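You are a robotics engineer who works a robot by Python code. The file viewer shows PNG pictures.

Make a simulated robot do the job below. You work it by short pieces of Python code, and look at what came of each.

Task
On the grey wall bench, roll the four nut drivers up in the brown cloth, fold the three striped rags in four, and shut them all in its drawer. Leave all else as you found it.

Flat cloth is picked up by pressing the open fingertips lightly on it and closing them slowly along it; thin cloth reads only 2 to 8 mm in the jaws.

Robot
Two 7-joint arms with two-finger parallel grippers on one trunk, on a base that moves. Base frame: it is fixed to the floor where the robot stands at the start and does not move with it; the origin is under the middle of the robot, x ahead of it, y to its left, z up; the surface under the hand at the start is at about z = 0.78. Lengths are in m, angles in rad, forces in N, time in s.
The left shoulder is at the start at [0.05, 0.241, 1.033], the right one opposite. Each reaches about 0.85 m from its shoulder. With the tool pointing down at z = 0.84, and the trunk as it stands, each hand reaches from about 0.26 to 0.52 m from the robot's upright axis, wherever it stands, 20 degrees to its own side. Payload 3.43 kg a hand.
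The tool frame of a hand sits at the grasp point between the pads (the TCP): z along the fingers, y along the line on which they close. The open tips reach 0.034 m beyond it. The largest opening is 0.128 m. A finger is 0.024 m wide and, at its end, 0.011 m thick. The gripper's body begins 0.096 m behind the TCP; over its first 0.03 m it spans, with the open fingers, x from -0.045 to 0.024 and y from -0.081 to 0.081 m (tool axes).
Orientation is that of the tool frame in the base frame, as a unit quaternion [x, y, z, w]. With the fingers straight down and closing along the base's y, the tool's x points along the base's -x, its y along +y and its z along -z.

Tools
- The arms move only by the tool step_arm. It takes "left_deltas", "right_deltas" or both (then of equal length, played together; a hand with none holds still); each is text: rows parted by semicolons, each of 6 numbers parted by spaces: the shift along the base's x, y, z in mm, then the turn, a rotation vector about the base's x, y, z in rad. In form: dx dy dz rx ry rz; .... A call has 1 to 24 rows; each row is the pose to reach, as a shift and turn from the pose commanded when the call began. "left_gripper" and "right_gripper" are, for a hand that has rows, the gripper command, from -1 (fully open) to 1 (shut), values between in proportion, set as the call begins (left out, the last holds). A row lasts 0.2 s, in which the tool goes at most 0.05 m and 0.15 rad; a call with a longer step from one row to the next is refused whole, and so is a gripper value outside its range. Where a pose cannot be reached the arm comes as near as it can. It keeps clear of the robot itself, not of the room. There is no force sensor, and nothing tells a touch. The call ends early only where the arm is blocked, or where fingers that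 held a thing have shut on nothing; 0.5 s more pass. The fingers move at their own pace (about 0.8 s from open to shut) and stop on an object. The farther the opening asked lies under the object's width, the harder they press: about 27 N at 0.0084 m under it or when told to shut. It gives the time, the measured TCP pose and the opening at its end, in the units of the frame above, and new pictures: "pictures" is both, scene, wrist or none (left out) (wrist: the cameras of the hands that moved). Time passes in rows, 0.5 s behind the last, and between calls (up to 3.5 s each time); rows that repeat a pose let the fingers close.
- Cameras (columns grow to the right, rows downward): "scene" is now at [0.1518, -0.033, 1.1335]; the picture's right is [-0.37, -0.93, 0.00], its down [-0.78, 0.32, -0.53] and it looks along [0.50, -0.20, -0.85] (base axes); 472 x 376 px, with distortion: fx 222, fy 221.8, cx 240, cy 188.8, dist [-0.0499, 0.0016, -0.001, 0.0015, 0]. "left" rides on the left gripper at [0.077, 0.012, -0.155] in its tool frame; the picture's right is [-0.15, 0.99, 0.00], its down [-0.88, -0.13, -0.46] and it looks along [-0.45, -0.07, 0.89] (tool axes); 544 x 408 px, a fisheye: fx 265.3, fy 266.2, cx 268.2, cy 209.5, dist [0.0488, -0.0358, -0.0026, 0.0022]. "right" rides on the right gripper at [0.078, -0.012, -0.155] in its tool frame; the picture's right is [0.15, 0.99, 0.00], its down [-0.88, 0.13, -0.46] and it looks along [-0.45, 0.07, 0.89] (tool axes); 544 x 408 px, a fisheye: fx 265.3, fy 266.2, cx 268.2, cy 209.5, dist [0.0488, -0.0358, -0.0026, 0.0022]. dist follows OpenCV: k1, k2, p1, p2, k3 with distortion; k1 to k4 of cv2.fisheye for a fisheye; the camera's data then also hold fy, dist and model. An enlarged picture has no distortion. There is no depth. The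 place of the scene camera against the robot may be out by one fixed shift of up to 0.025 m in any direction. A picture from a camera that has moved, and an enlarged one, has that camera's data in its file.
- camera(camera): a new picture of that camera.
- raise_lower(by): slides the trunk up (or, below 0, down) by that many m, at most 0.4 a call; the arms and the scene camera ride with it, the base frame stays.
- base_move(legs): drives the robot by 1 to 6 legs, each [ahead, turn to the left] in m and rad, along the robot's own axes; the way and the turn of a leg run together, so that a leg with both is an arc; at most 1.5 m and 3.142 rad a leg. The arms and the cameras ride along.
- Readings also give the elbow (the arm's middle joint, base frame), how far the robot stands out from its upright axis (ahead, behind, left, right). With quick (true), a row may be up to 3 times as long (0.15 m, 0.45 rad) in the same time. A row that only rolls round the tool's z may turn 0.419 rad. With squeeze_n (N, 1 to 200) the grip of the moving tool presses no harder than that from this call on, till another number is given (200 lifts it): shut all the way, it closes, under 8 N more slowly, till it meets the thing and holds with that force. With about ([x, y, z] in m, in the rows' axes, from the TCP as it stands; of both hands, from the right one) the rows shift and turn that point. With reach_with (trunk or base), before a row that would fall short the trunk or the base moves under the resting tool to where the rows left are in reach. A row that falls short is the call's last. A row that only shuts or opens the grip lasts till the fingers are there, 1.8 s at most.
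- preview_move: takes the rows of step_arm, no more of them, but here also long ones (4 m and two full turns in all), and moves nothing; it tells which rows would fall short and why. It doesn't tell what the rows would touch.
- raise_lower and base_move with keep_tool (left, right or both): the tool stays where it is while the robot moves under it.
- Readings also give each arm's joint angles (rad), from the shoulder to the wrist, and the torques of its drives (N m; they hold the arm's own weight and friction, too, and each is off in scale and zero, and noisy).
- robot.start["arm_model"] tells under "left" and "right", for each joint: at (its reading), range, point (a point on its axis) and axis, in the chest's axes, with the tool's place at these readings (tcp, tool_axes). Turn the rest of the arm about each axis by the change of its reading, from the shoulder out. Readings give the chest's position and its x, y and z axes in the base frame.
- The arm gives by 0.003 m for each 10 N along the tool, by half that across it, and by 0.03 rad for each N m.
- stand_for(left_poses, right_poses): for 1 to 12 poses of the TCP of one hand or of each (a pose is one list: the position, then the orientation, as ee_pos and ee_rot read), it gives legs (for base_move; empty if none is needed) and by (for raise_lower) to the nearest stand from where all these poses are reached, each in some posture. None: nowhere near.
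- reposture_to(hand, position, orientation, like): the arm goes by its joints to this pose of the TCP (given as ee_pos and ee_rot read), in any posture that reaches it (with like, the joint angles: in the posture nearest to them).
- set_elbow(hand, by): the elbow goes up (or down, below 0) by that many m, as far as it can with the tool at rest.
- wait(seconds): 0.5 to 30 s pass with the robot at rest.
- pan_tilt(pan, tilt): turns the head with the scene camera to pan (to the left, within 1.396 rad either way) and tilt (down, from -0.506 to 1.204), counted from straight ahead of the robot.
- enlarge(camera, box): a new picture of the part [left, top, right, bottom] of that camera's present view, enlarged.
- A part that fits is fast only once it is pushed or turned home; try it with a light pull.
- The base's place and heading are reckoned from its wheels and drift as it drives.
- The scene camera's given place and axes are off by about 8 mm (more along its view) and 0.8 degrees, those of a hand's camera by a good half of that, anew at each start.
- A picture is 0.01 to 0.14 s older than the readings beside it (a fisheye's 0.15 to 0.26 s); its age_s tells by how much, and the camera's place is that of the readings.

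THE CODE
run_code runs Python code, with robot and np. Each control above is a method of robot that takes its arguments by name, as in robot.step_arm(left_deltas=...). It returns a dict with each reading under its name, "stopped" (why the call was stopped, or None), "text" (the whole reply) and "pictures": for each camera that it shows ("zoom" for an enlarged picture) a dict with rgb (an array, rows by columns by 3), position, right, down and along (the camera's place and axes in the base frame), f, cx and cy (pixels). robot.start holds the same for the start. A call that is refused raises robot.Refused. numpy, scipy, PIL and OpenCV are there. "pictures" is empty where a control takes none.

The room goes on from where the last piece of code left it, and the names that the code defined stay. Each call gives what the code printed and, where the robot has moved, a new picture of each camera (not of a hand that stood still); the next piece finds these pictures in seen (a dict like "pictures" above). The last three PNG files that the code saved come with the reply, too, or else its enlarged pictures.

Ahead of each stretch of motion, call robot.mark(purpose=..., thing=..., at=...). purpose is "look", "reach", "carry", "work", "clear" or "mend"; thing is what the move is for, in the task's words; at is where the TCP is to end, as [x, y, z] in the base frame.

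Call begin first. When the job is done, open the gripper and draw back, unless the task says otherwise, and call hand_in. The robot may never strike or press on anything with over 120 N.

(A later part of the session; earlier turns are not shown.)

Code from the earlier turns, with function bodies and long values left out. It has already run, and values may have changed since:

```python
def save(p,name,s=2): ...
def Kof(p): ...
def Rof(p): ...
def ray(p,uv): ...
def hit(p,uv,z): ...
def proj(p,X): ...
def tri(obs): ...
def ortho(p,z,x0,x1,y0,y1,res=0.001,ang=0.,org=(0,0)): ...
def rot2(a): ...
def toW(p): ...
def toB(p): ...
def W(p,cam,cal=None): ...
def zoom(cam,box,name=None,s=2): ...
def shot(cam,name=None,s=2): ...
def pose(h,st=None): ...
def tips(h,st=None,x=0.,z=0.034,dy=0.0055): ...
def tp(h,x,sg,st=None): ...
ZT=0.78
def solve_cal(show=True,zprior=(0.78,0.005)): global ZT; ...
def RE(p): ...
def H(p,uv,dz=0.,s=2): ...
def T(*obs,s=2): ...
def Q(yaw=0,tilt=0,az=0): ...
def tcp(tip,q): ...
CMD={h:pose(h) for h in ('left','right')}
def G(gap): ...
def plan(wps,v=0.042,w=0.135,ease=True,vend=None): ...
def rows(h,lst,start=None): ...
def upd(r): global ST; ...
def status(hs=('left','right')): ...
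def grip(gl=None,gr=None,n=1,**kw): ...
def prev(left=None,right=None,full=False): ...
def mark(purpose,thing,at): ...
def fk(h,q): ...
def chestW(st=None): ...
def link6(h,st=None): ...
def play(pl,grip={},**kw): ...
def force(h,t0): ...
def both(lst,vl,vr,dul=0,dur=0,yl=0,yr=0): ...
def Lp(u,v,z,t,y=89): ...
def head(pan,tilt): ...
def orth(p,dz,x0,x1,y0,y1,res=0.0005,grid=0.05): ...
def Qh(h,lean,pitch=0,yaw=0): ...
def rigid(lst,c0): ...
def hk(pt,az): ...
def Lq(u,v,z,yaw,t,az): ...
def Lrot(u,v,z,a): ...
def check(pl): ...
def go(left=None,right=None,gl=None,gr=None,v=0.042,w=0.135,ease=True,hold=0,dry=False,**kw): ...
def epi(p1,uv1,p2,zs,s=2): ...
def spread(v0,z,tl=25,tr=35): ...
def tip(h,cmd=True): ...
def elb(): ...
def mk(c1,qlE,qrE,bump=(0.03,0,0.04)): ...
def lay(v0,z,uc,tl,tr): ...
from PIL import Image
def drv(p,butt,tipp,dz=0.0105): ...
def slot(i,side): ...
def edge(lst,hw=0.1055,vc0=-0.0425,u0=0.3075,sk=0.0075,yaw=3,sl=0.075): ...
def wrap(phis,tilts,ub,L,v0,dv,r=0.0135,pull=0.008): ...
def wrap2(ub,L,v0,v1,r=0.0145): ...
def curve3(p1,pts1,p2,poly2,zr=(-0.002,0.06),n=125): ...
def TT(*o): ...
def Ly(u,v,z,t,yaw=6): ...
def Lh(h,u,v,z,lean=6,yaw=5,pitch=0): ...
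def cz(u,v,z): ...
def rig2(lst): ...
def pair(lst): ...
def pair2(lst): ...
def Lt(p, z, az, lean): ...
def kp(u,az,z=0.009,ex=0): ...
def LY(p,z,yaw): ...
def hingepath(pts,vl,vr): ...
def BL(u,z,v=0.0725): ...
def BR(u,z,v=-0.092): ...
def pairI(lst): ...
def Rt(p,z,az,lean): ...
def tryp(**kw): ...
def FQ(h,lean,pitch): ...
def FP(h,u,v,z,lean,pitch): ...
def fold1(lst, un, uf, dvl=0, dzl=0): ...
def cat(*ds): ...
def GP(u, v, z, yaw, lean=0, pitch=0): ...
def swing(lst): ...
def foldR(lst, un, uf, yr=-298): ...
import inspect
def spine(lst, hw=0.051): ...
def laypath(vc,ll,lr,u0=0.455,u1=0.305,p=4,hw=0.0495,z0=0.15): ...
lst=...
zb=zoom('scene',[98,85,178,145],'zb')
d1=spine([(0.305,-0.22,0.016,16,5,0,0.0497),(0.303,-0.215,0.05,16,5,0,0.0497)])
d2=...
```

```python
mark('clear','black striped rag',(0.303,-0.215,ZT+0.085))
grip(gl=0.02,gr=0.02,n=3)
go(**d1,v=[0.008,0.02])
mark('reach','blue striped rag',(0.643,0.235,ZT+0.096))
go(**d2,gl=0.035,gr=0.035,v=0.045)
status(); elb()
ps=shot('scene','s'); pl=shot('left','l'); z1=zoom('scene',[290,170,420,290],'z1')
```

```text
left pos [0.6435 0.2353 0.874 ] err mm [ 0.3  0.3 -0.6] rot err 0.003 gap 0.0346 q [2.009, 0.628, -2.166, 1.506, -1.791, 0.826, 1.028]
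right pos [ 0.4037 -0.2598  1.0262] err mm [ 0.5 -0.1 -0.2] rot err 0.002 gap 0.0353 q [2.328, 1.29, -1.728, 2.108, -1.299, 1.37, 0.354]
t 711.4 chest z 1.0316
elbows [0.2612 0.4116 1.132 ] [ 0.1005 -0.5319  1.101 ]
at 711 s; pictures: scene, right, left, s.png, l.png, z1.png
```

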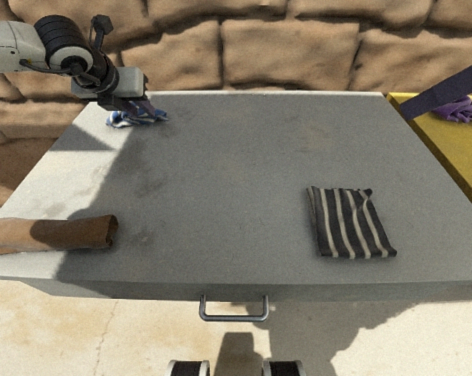

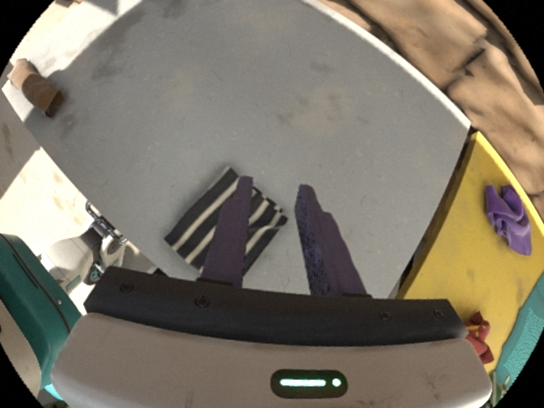

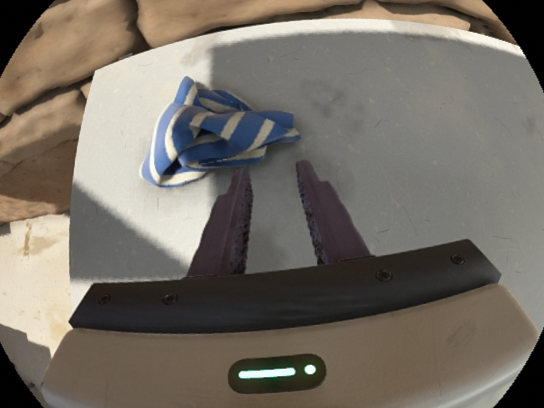

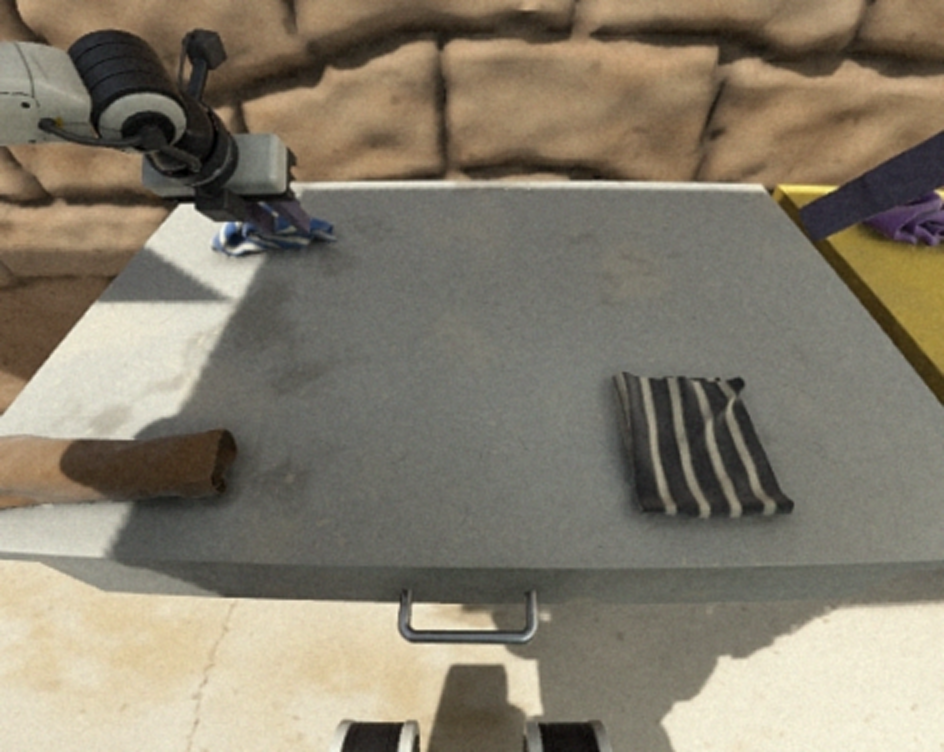

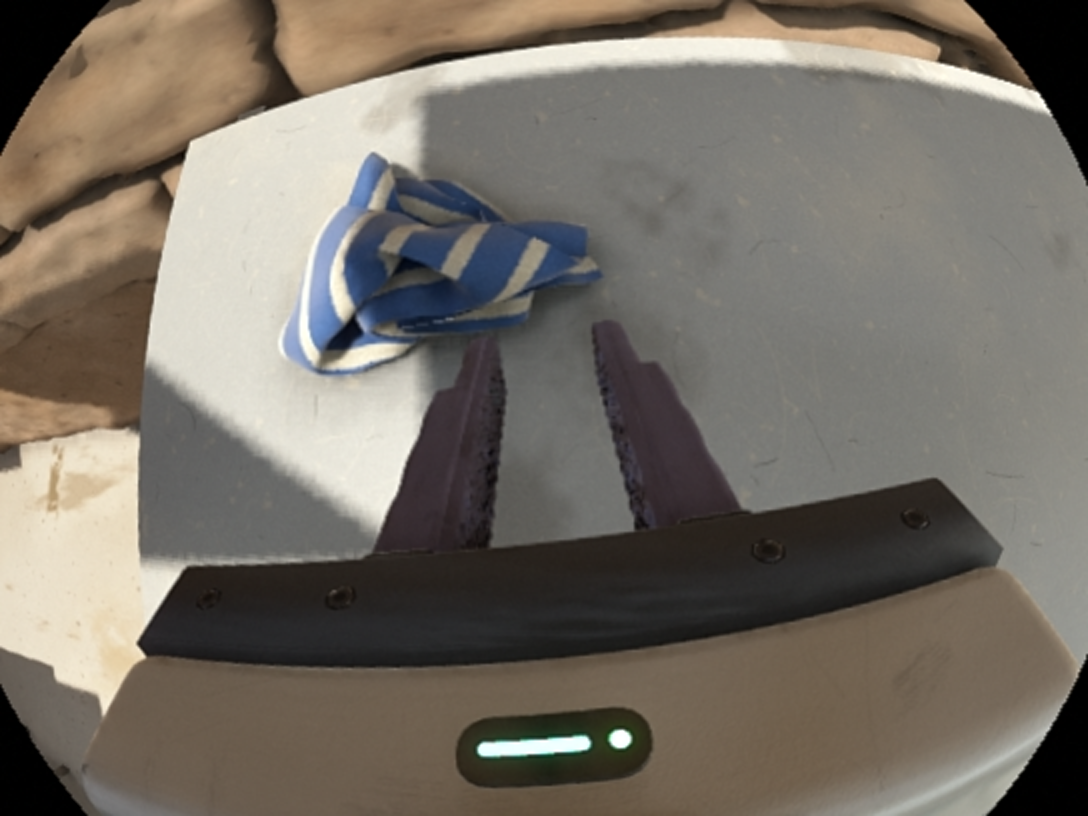

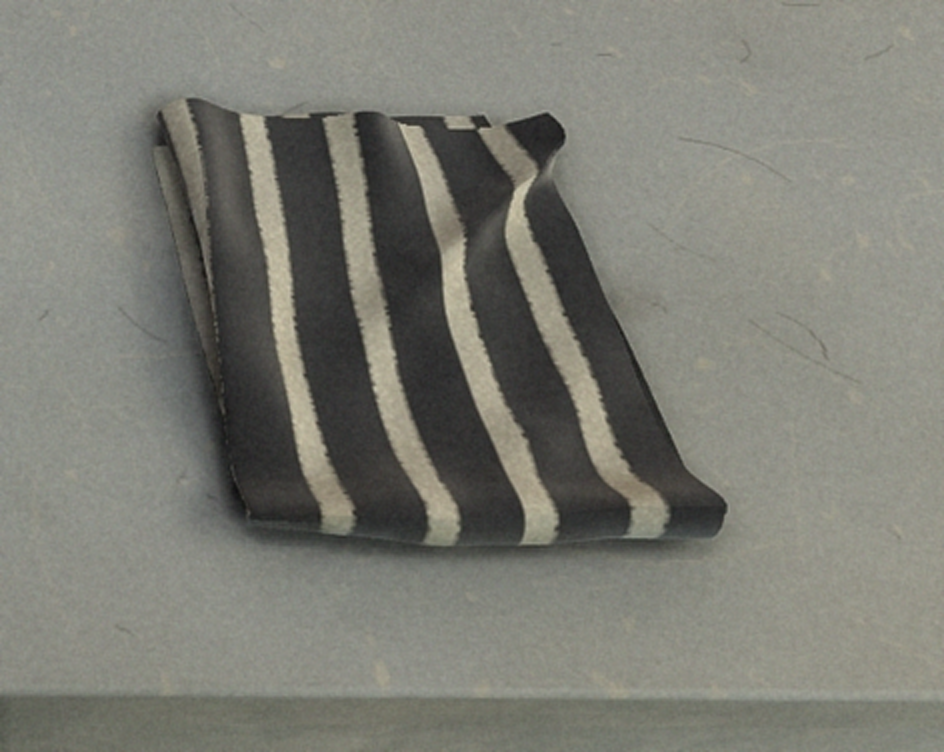

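```python
BLACK=[H(z1,uv,0.01)[0] for uv in ((246,520),(724,525),(555,125),(160,115))]
print(np.round(BLACK,3))
zl=zoom('left',[180,75,320,195],'zl')
```

```text
[[ 0.305 -0.149  0.789]
 [ 0.303 -0.283  0.789]
 [ 0.45  -0.292  0.789]
 [ 0.455 -0.155  0.789]]
at 711 s; pictures: zl.png
```

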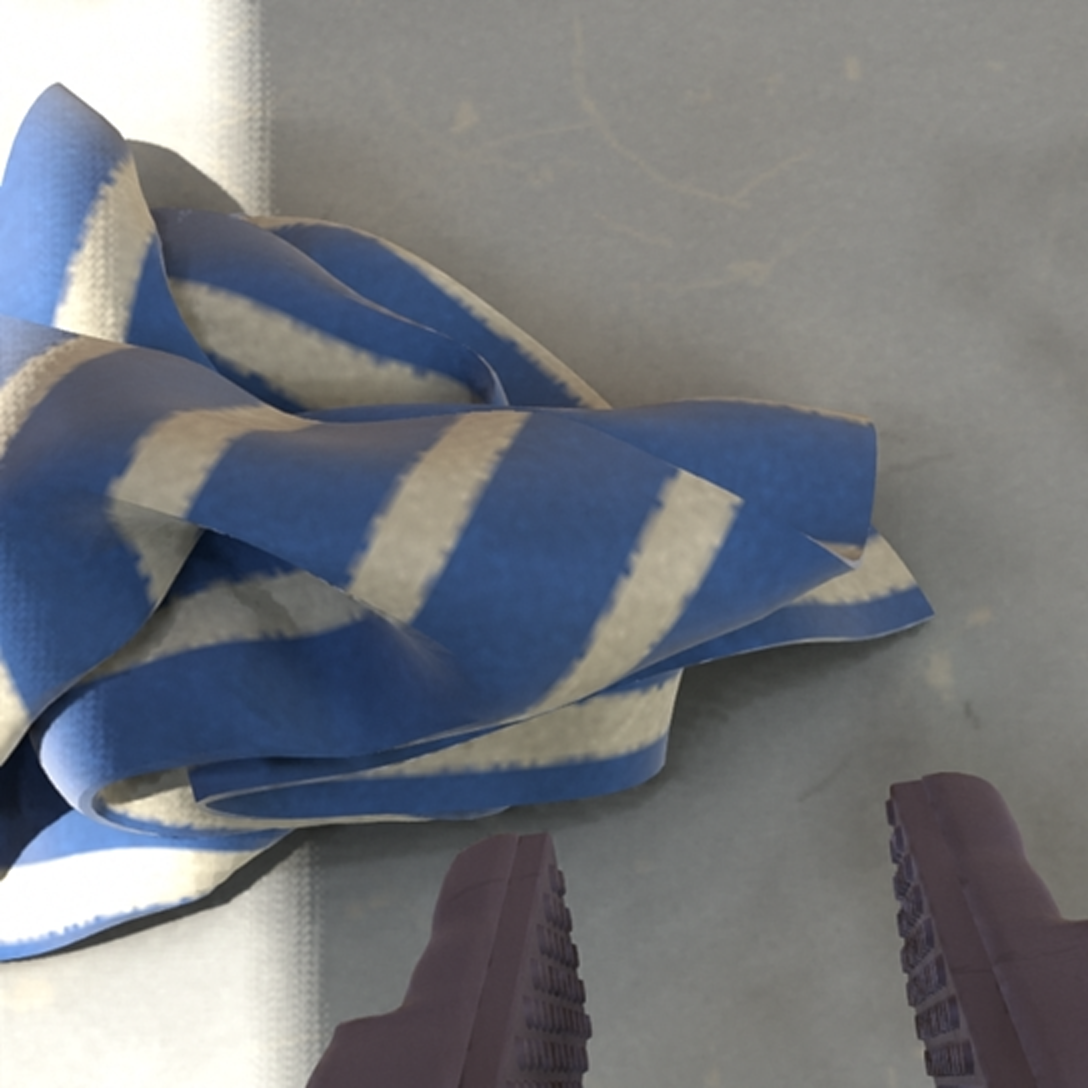

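```python
for nm,a,b in (('A',(832,457),(932,615)),('C',(770,388),(855,568)),('tube far',(812,357),(876,428)),('s1 edge lo',(829,443),(919,586)),('s1 edge hi',(824,430),(878,531)),('B',(657,487),(660,775)),('turn',(363,403),(197,802)),('s4',(692,320),(740,500)),('s4b',(668,308),(680,470)),('scr',(826,608),(938,672))):
    print(nm,TT((zb,a),(zl,b)))
print(zl['position'],zb['position'])
```

```text
A (array([0.7282, 0.2033, 0.0032]), array([1.2, 1.2]))
C (array([0.7268, 0.2144, 0.024 ]), array([1.8, 1.8]))
tube far (array([0.7497, 0.2089, 0.0198]), array([1.1, 1.1]))
s1 edge lo (array([0.7324, 0.2047, 0.0048]), array([1.3, 1.3]))
s1 edge hi (array([0.744 , 0.2092, 0.0016]), array([1.2, 1.2]))
B (array([0.7084, 0.245 , 0.0068]), array([2.4, 2.4]))
turn (array([0.7   , 0.305 , 0.0373]), array([0.8, 0.8]))
s4 (array([0.7285, 0.2292, 0.0424]), array([1.4, 1.4]))
s4b (array([0.7337, 0.2364, 0.0429]), array([1.3, 1.3]))
scr (array([ 0.7316,  0.208 , -0.0393]), array([9.4, 9.4]))
[0.5991 0.2309 1.0366] [ 0.1469 -0.0137  1.1475]
at 711 s; pictures: none, as the robot has not moved
```

```python
for t in (18,22,26,30):
    print(t,tryp(left=[Lq(0.72,0.19,0.04,180,t,0),Lq(0.745,0.186,0.006,180,t,0)])[:140])
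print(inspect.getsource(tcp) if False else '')
print(CMD['left'][1].as_matrix())
```

```text
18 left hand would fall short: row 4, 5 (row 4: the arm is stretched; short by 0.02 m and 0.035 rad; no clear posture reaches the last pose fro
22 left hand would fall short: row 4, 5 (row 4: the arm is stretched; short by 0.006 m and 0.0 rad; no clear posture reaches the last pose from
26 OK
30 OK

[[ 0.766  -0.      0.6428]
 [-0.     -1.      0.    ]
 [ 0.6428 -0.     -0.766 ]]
at 711 s; pictures: scene
```

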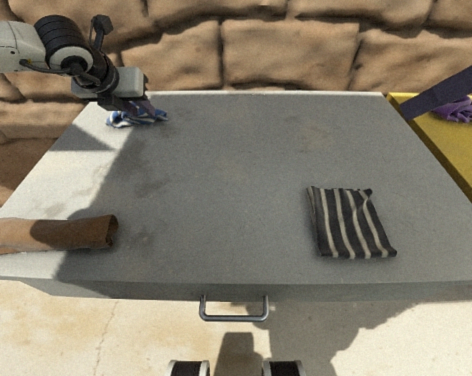

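```python
mark('reach','blue striped rag',(0.728,0.191,ZT+0.036))
go(left=[Lq(0.725,0.18,0.035,180,28,0),Lq(0.742,0.178,0.014,180,27,0),Lq(0.742,0.1915,0.011,180,27,0),Lq(0.742,0.1915,0.0056,180,27,0)],v=[0.03,0.015,0.008,0.005])
status(['left'])
zl=zoom('left',[200,110,340,230],'zl'); z1=zoom('scene',[120,85,200,145],'z1')
```

```text
left pos [0.727  0.1916 0.8175] err mm [0.4 0.1 3. ] rot err 0.009 gap 0.0346 q [1.658, 0.143, -1.963, 0.51, -1.374, 1.019, 0.387]
t 713.5 chest z 1.0317
at 713 s; pictures: scene, left, zl.png, z1.png
```

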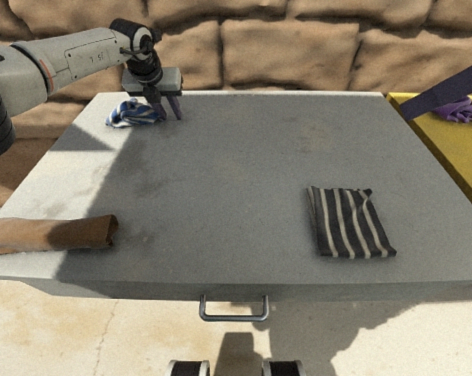

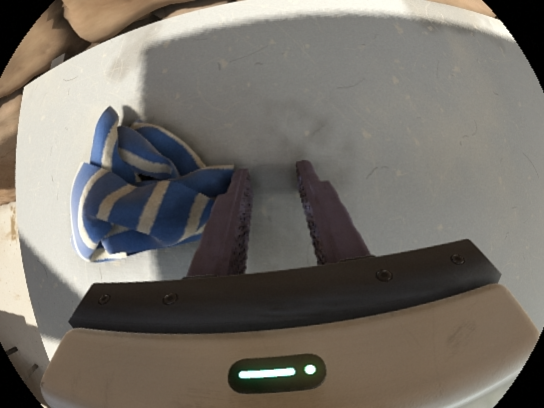

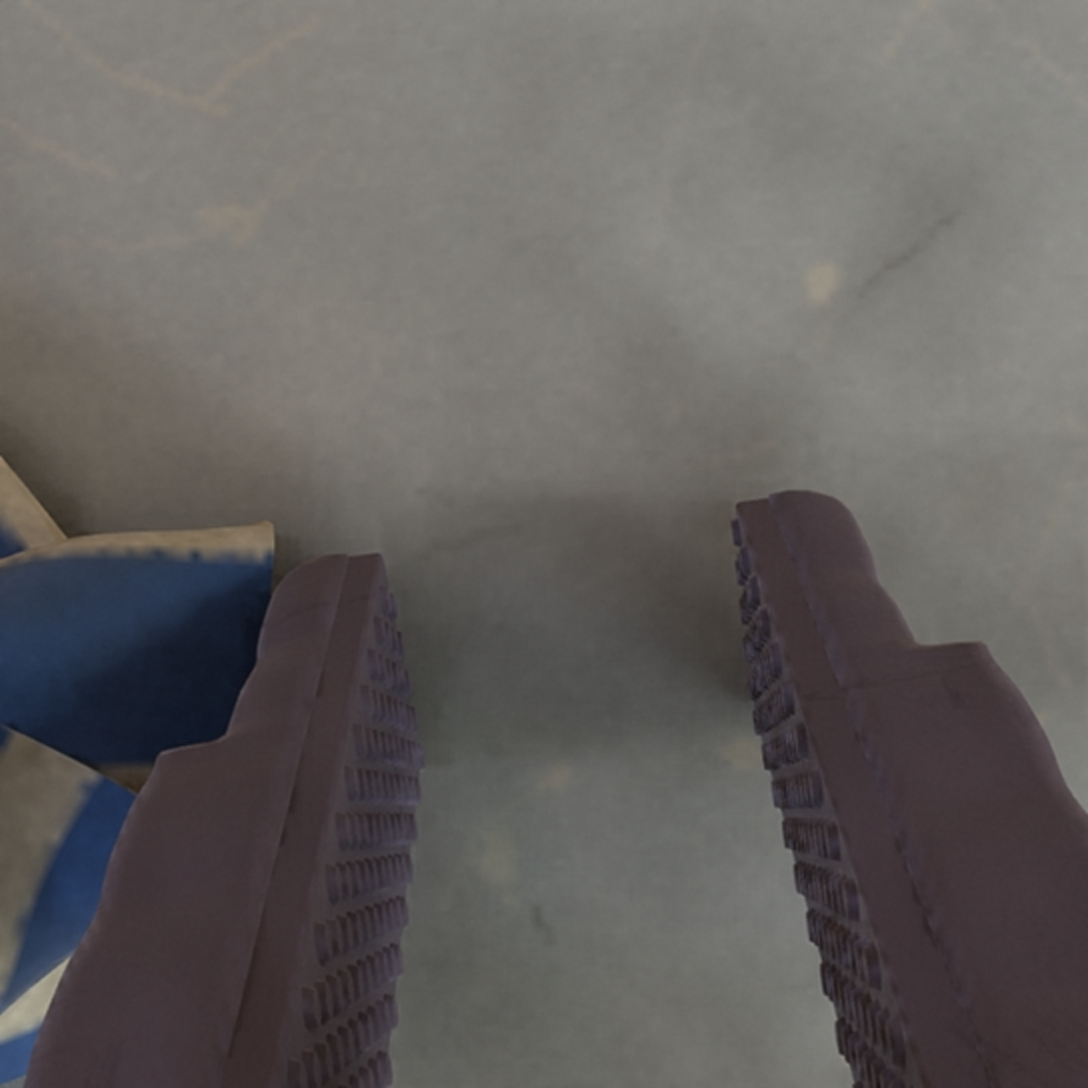

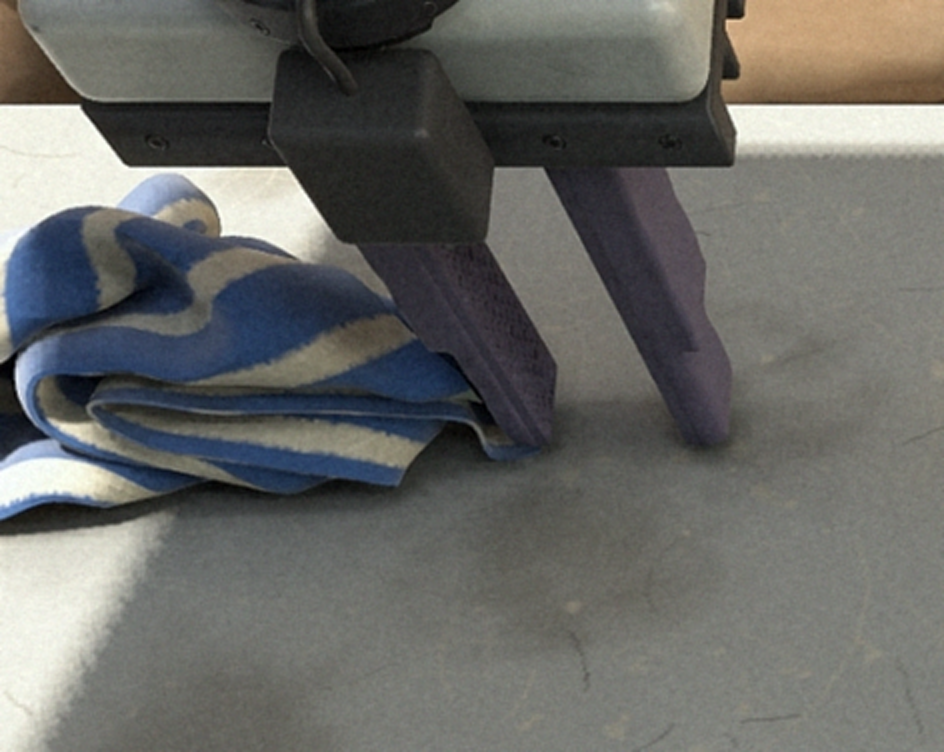

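```python
mark('work','blue striped rag',(0.695,0.15,ZT+0.04))
go(left=[Lq(0.726,0.171,0.0066,180,27,0),Lq(0.708,0.150,0.0066,180,26,0)],v=0.009)
status(['left'])
zl=zoom('left',[170,100,340,240],'zl'); z1=zoom('scene',[120,85,210,153],'z1')
```

```text
left pos [0.6934 0.1506 0.8178] err mm [0.3 0.6 2.1] rot err 0.003 gap 0.0346 q [1.737, 0.199, -2.016, 0.813, -1.438, 1.014, 0.641]
t 715.4 chest z 1.0316
at 715 s; pictures: scene, left, zl.png, z1.png
```

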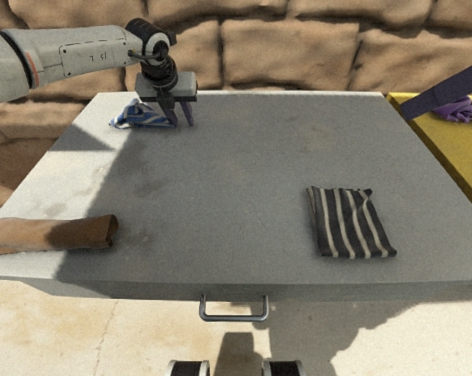

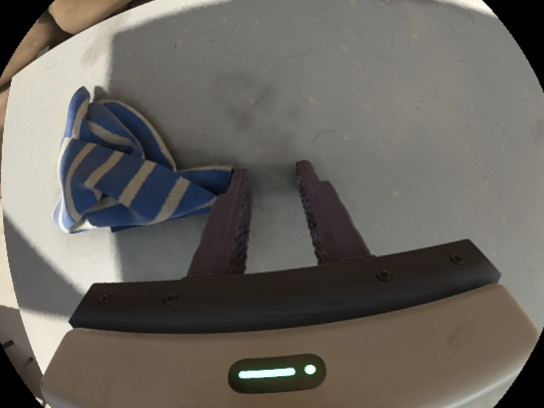

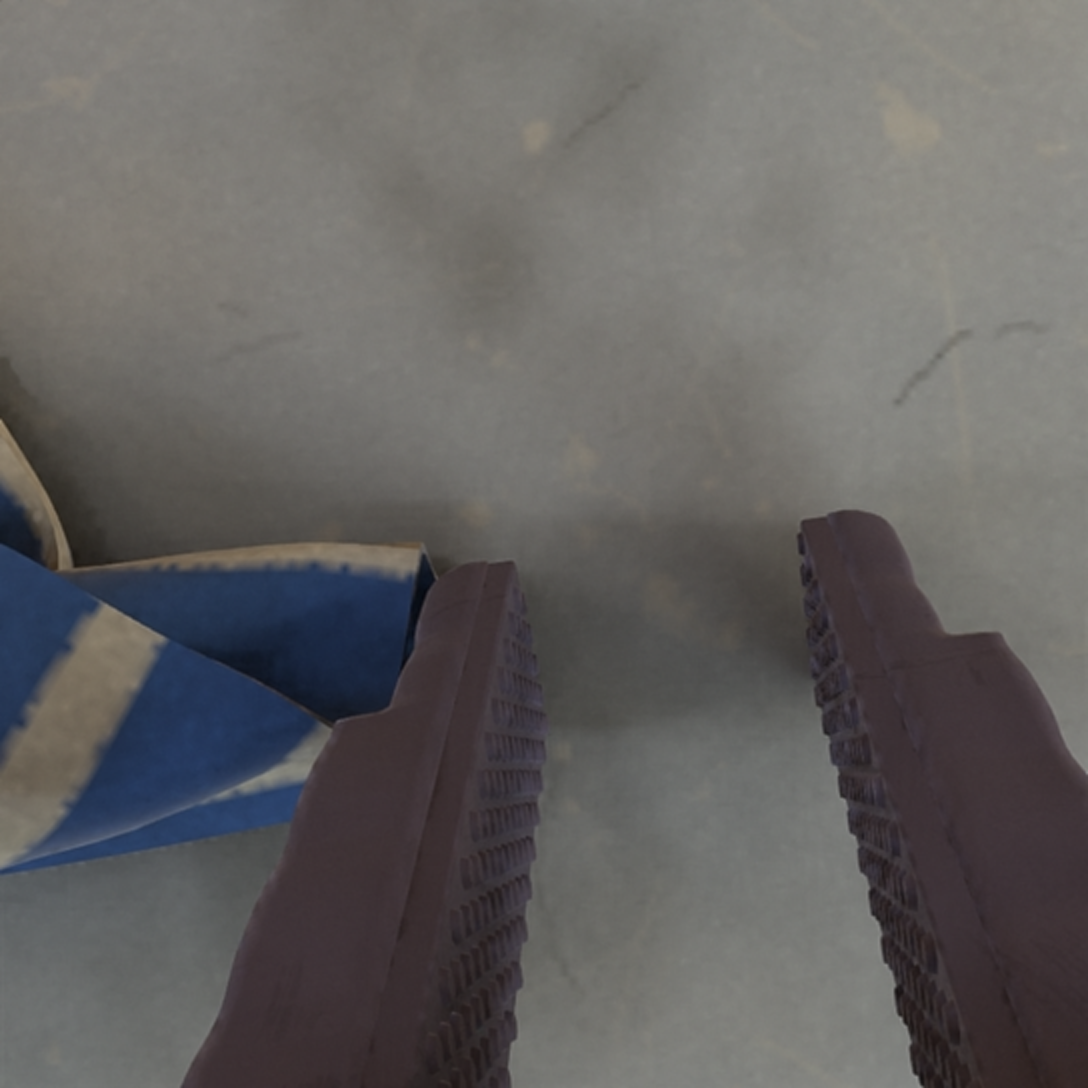

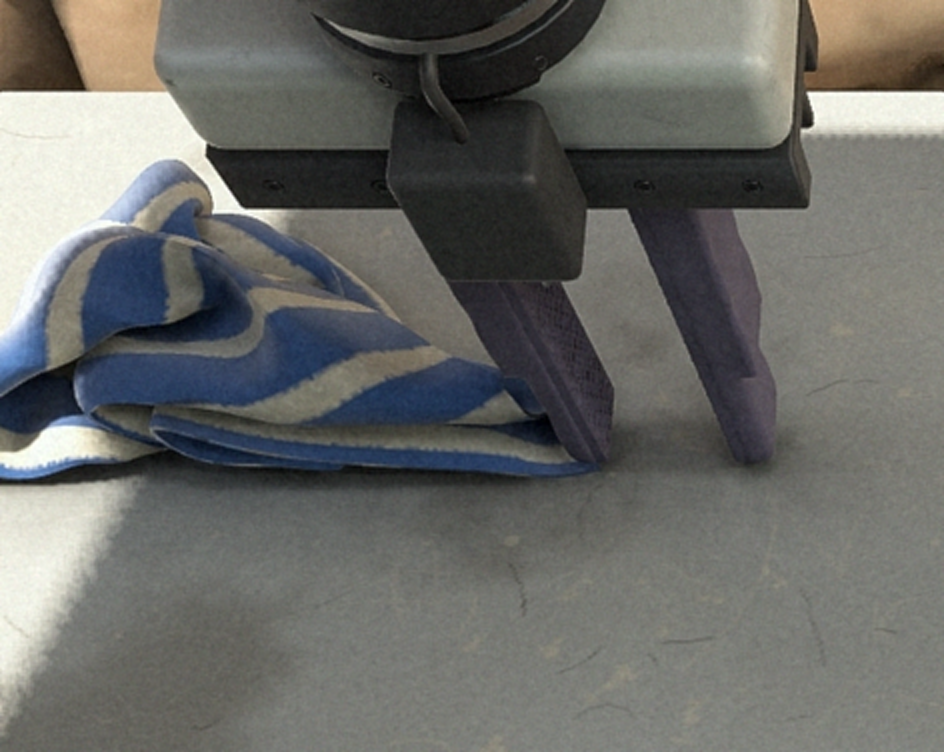

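```python
go(left=[Lq(0.665,0.165,0.0058,180,20,0),Lq(0.615,0.185,0.0046,180,12,0)],v=0.014)
status(['left'])
pl=shot('left','l'); z1=zoom('scene',[100,85,210,168],'z1')
```

```text
left pos [0.608  0.185  0.8177] err mm [ 0.  -0.   1.3] rot err 0.004 gap 0.0346 q [1.836, 0.379, -2.039, 1.098, -1.311, 1.203, 0.656]
t 717.4 chest z 1.0314
at 718 s; pictures: scene, left, l.png, z1.png
```

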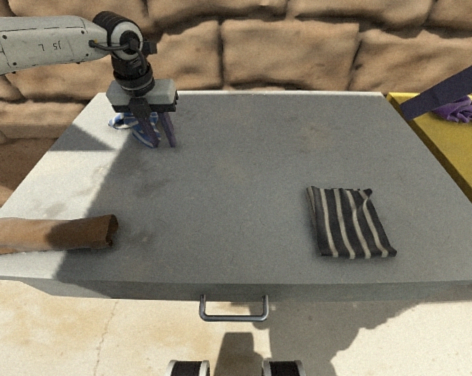

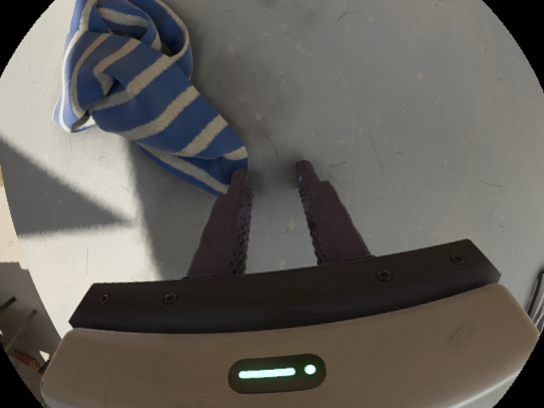

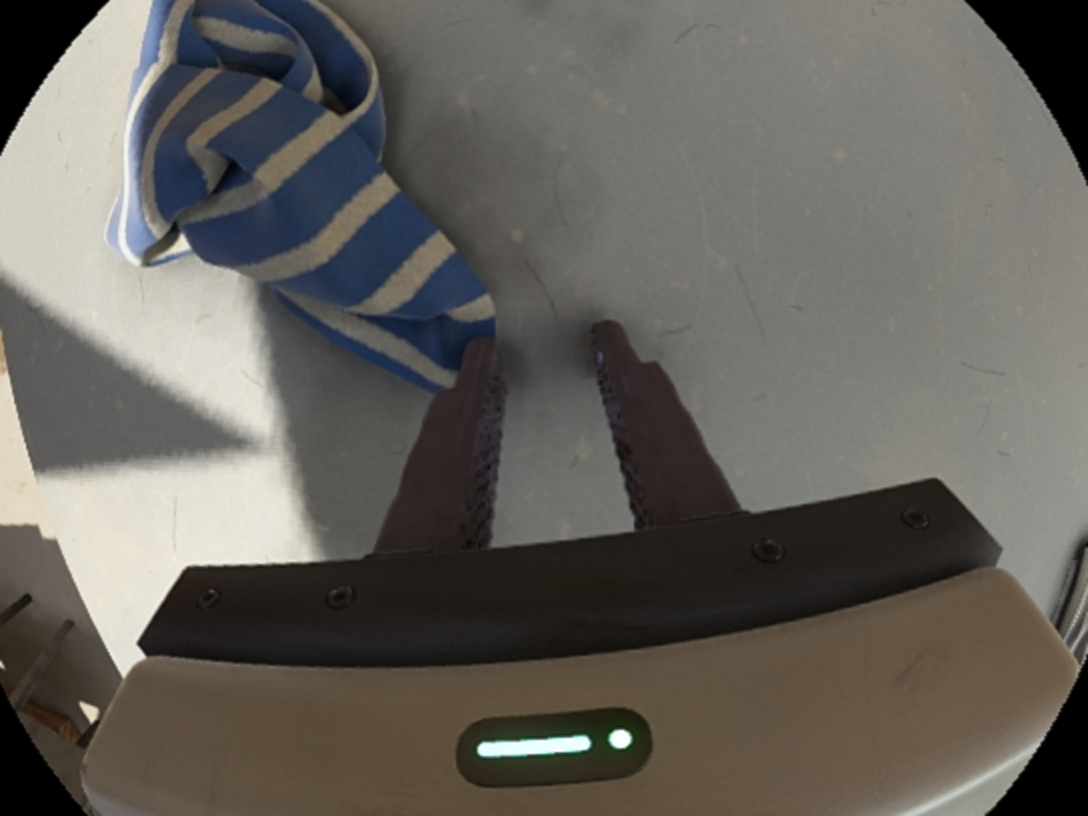

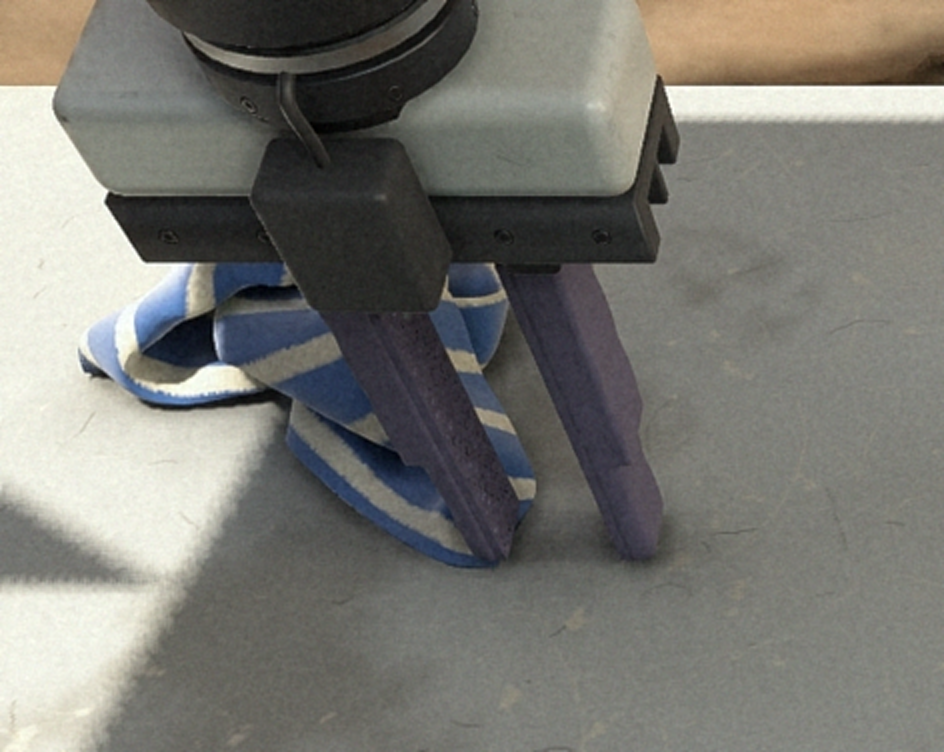

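```python
mark('reach','blue striped rag',(0.61,0.21,ZT+0.06))
go(left=[Lq(0.612,0.187,0.018,178,12,0),Lq(0.612,0.208,0.028,135,8,0)],v=[0.012,0.02])
status(['left'])
zl=zoom('left',[190,90,370,270],'zl'); z1=zoom('scene',[100,85,210,168],'z1')
im=orth(zl,0.003,0.56,0.70,0.15,0.29,0.0002,0.01); Image.fromarray(im).save('o.png')
```

```text
left pos [0.6076 0.2086 0.8399] err mm [ 0.3  0.6 -0.3] rot err 0.002 gap 0.0346 q [1.819, 0.389, -1.946, 0.981, -1.297, 1.354, -0.244]
t 719.6 chest z 1.0314
at 720 s; pictures: scene, left, zl.png, z1.png, o.png
```

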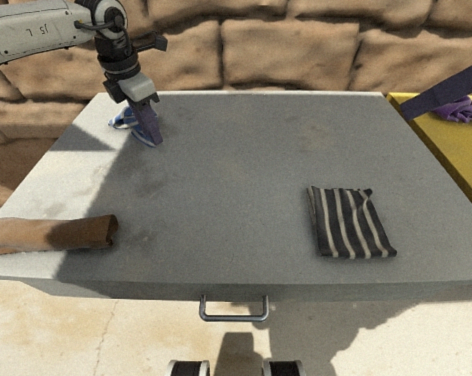

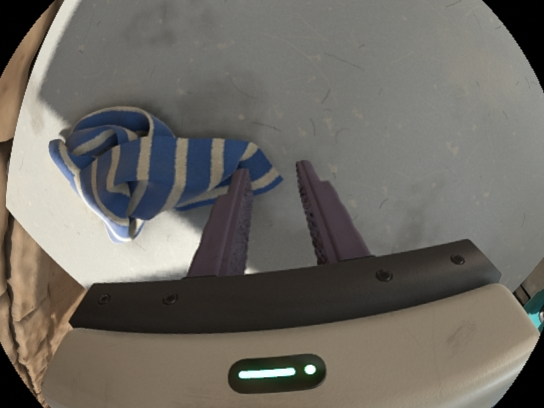

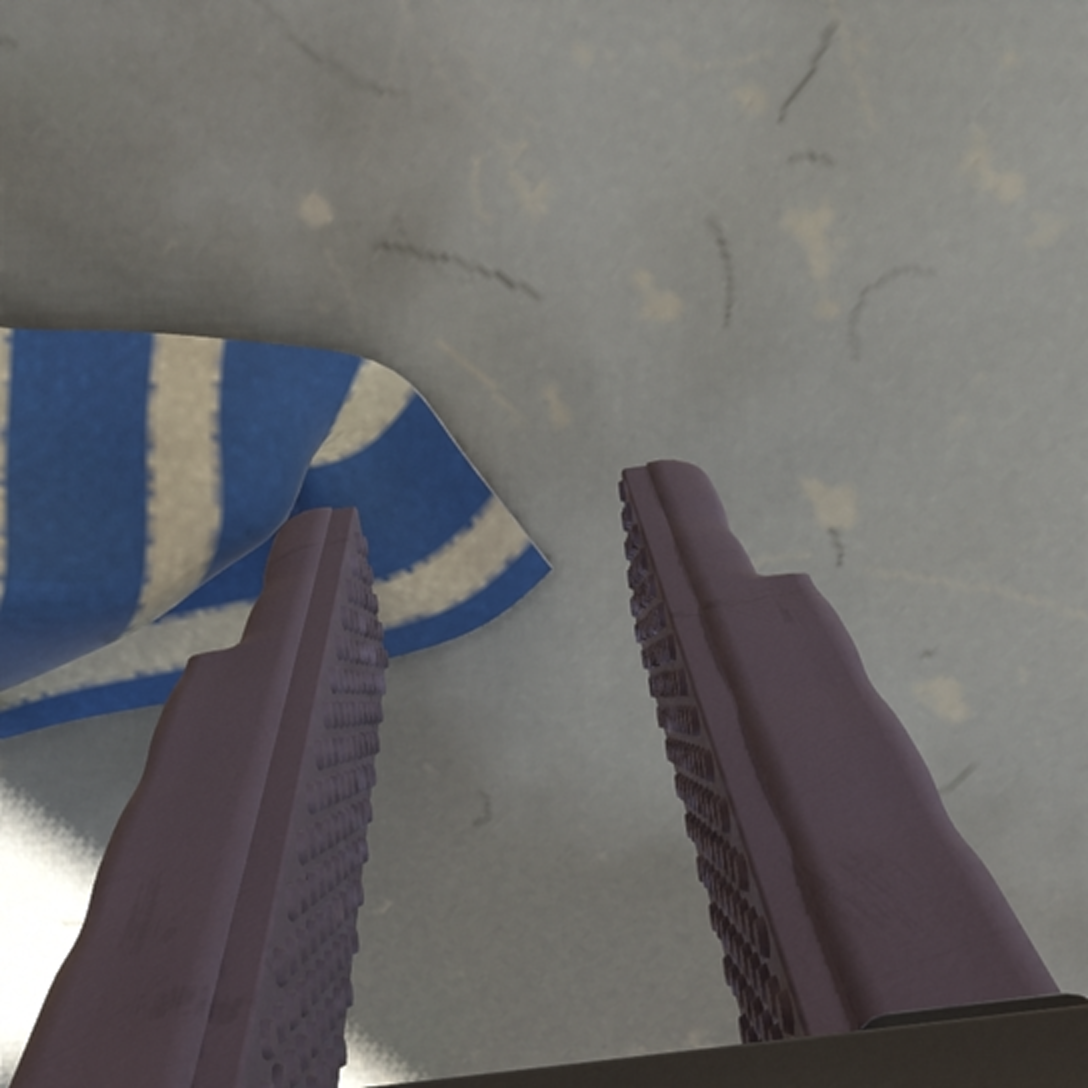

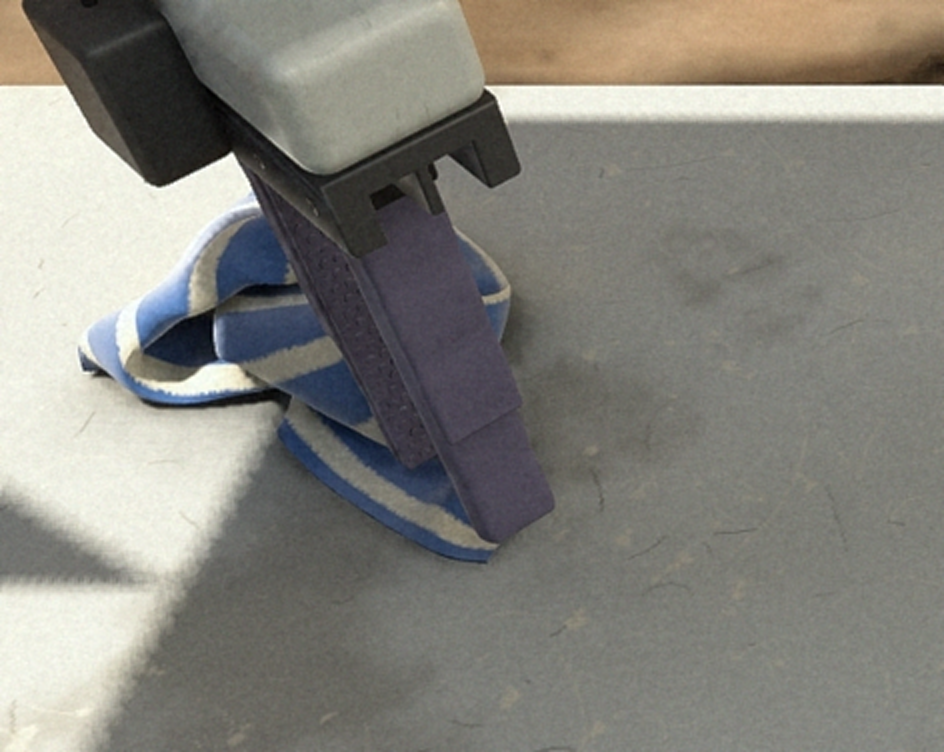

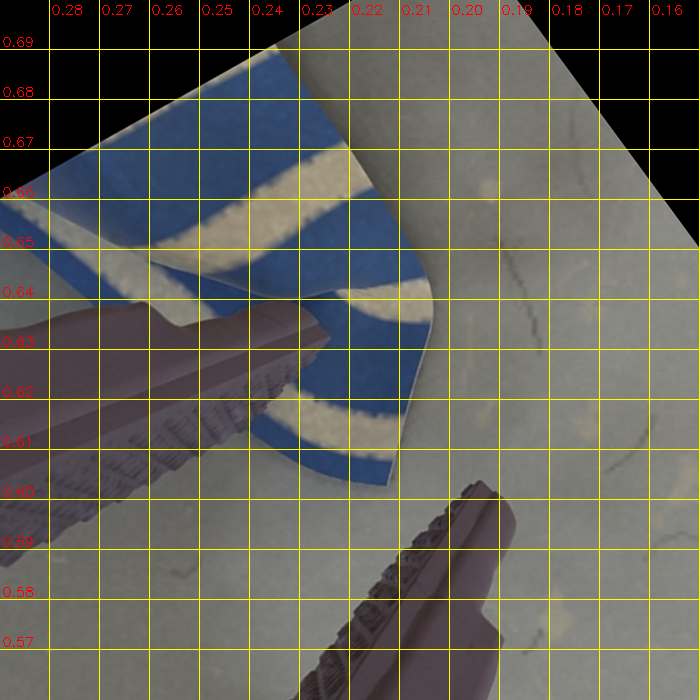

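```python
w=[Lq(0.6135,0.226,0.014,143,2,0),Lq(0.6135,0.2275,0.0016,143,0,0)]
print(tryp(left=w,v=0.01))
go(left=w,gl=0.030,v=[0.014,0.007])
status(['left'])
mark('work','blue striped rag',(0.6135,0.2275,ZT+0.036))
grip(gl=0,squeeze_n=12,n=7)
status(['left'])
zl=zoom('left',[190,90,370,270],'zl'); z1=zoom('scene',[100,85,210,168],'z1')
```

```text
OK
left pos [0.6136 0.2277 0.8164] err mm [0.1 0.2 2.2] rot err 0.004 gap 0.0295 q [1.71, 0.258, -1.934, 0.613, -1.22, 1.496, -0.33]
t 720.9 chest z 1.0315
left pos [0.6138 0.228  0.8164] err mm [0.3 0.5 2.2] rot err 0.006 gap 0.0018 q [1.714, 0.262, -1.936, 0.625, -1.223, 1.492, -0.321]
t 723.8 chest z 1.0314
at 724 s; pictures: scene, left, zl.png, z1.png
```

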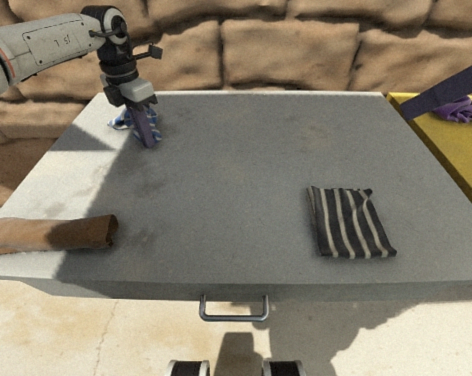

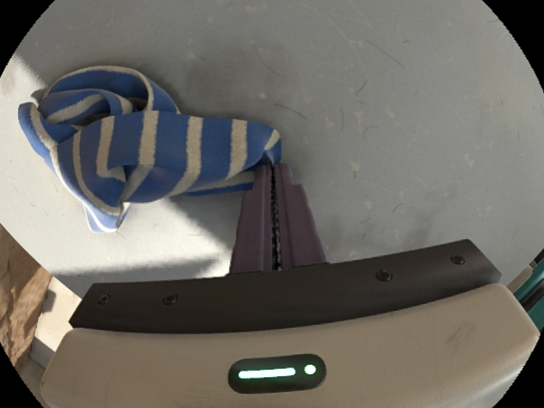

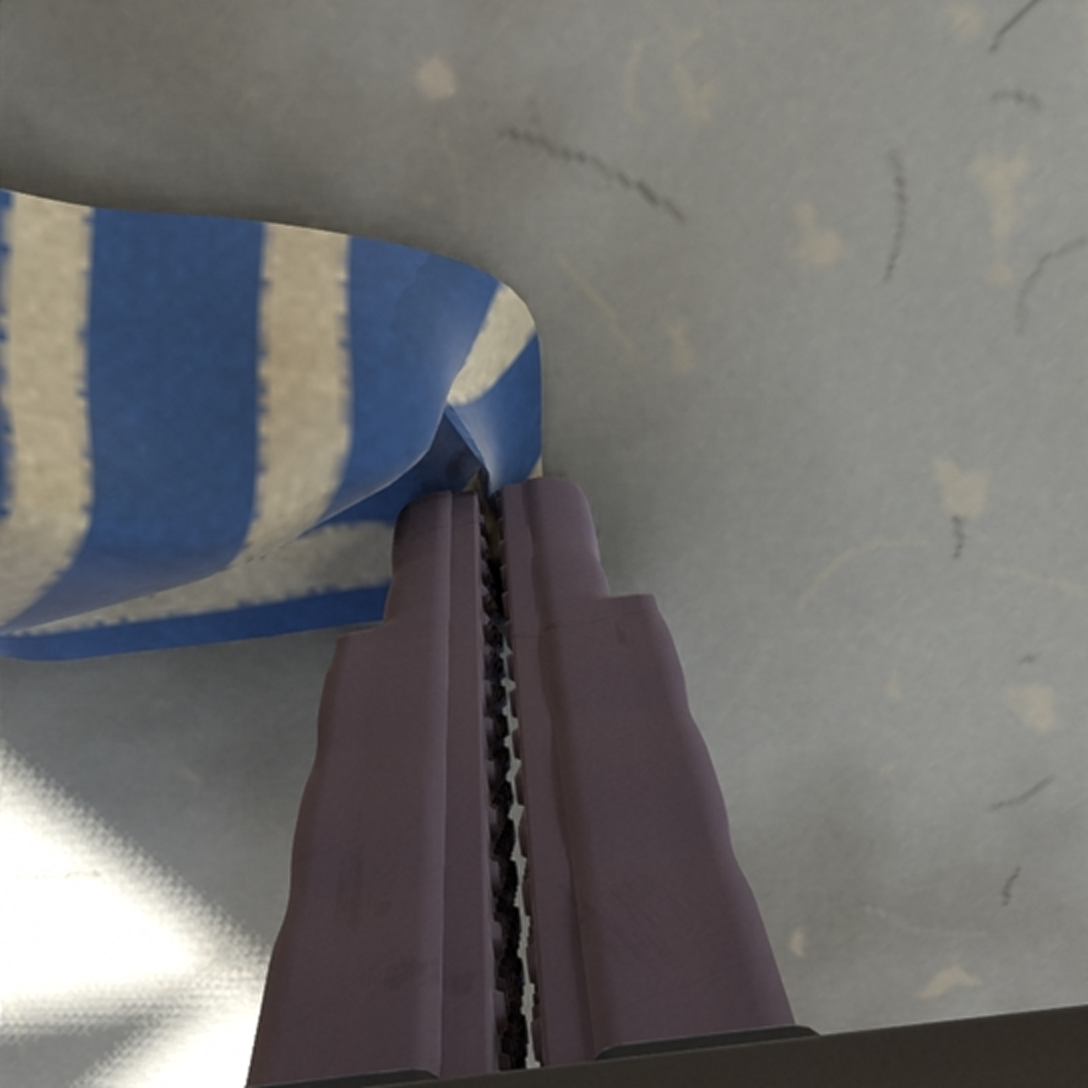

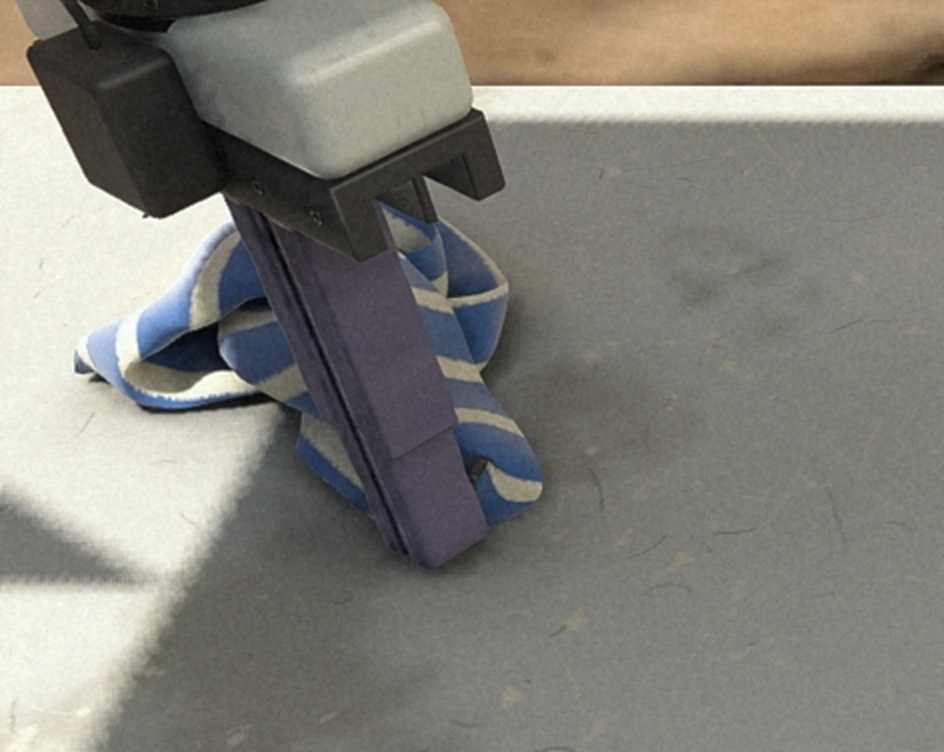

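```python
w=[Lq(0.6135,0.2275,0.03,143,3,-37),Lt((0.61,0.21),0.16,-37,22),Lt((0.57,0.14),0.32,-38,44),Lt((0.52,0.05),0.43,-40,55)]
print(tryp(left=w,v=0.03))
mark('carry','blue striped rag',(0.50,0.07,ZT+0.45))
go(left=w,gl=0,squeeze_n=200,v=[0.012,0.03,0.03,0.022])
r=head(0,0.55)
status(); elb()
ps=shot('scene','s'); pr=shot('right','r')
```

```text
OK
left pos [0.4987 0.0681 1.2278] err mm [-0.   0.2 -0.3] rot err 0.003 gap 0.0018 q [2.382, 0.637, -1.606, 1.522, -1.204, 1.105, 0.339]
right pos [ 0.4035 -0.2602  1.0261] err mm [ 0.4 -0.5 -0.3] rot err 0.003 gap 0.0353 q [2.327, 1.292, -1.73, 2.11, -1.299, 1.37, 0.356]
t 729.8 chest z 1.0322
elbows [0.2006 0.4112 1.221 ] [ 0.0996 -0.5323  1.101 ]
at 731 s; pictures: scene, left, s.png, r.png
```

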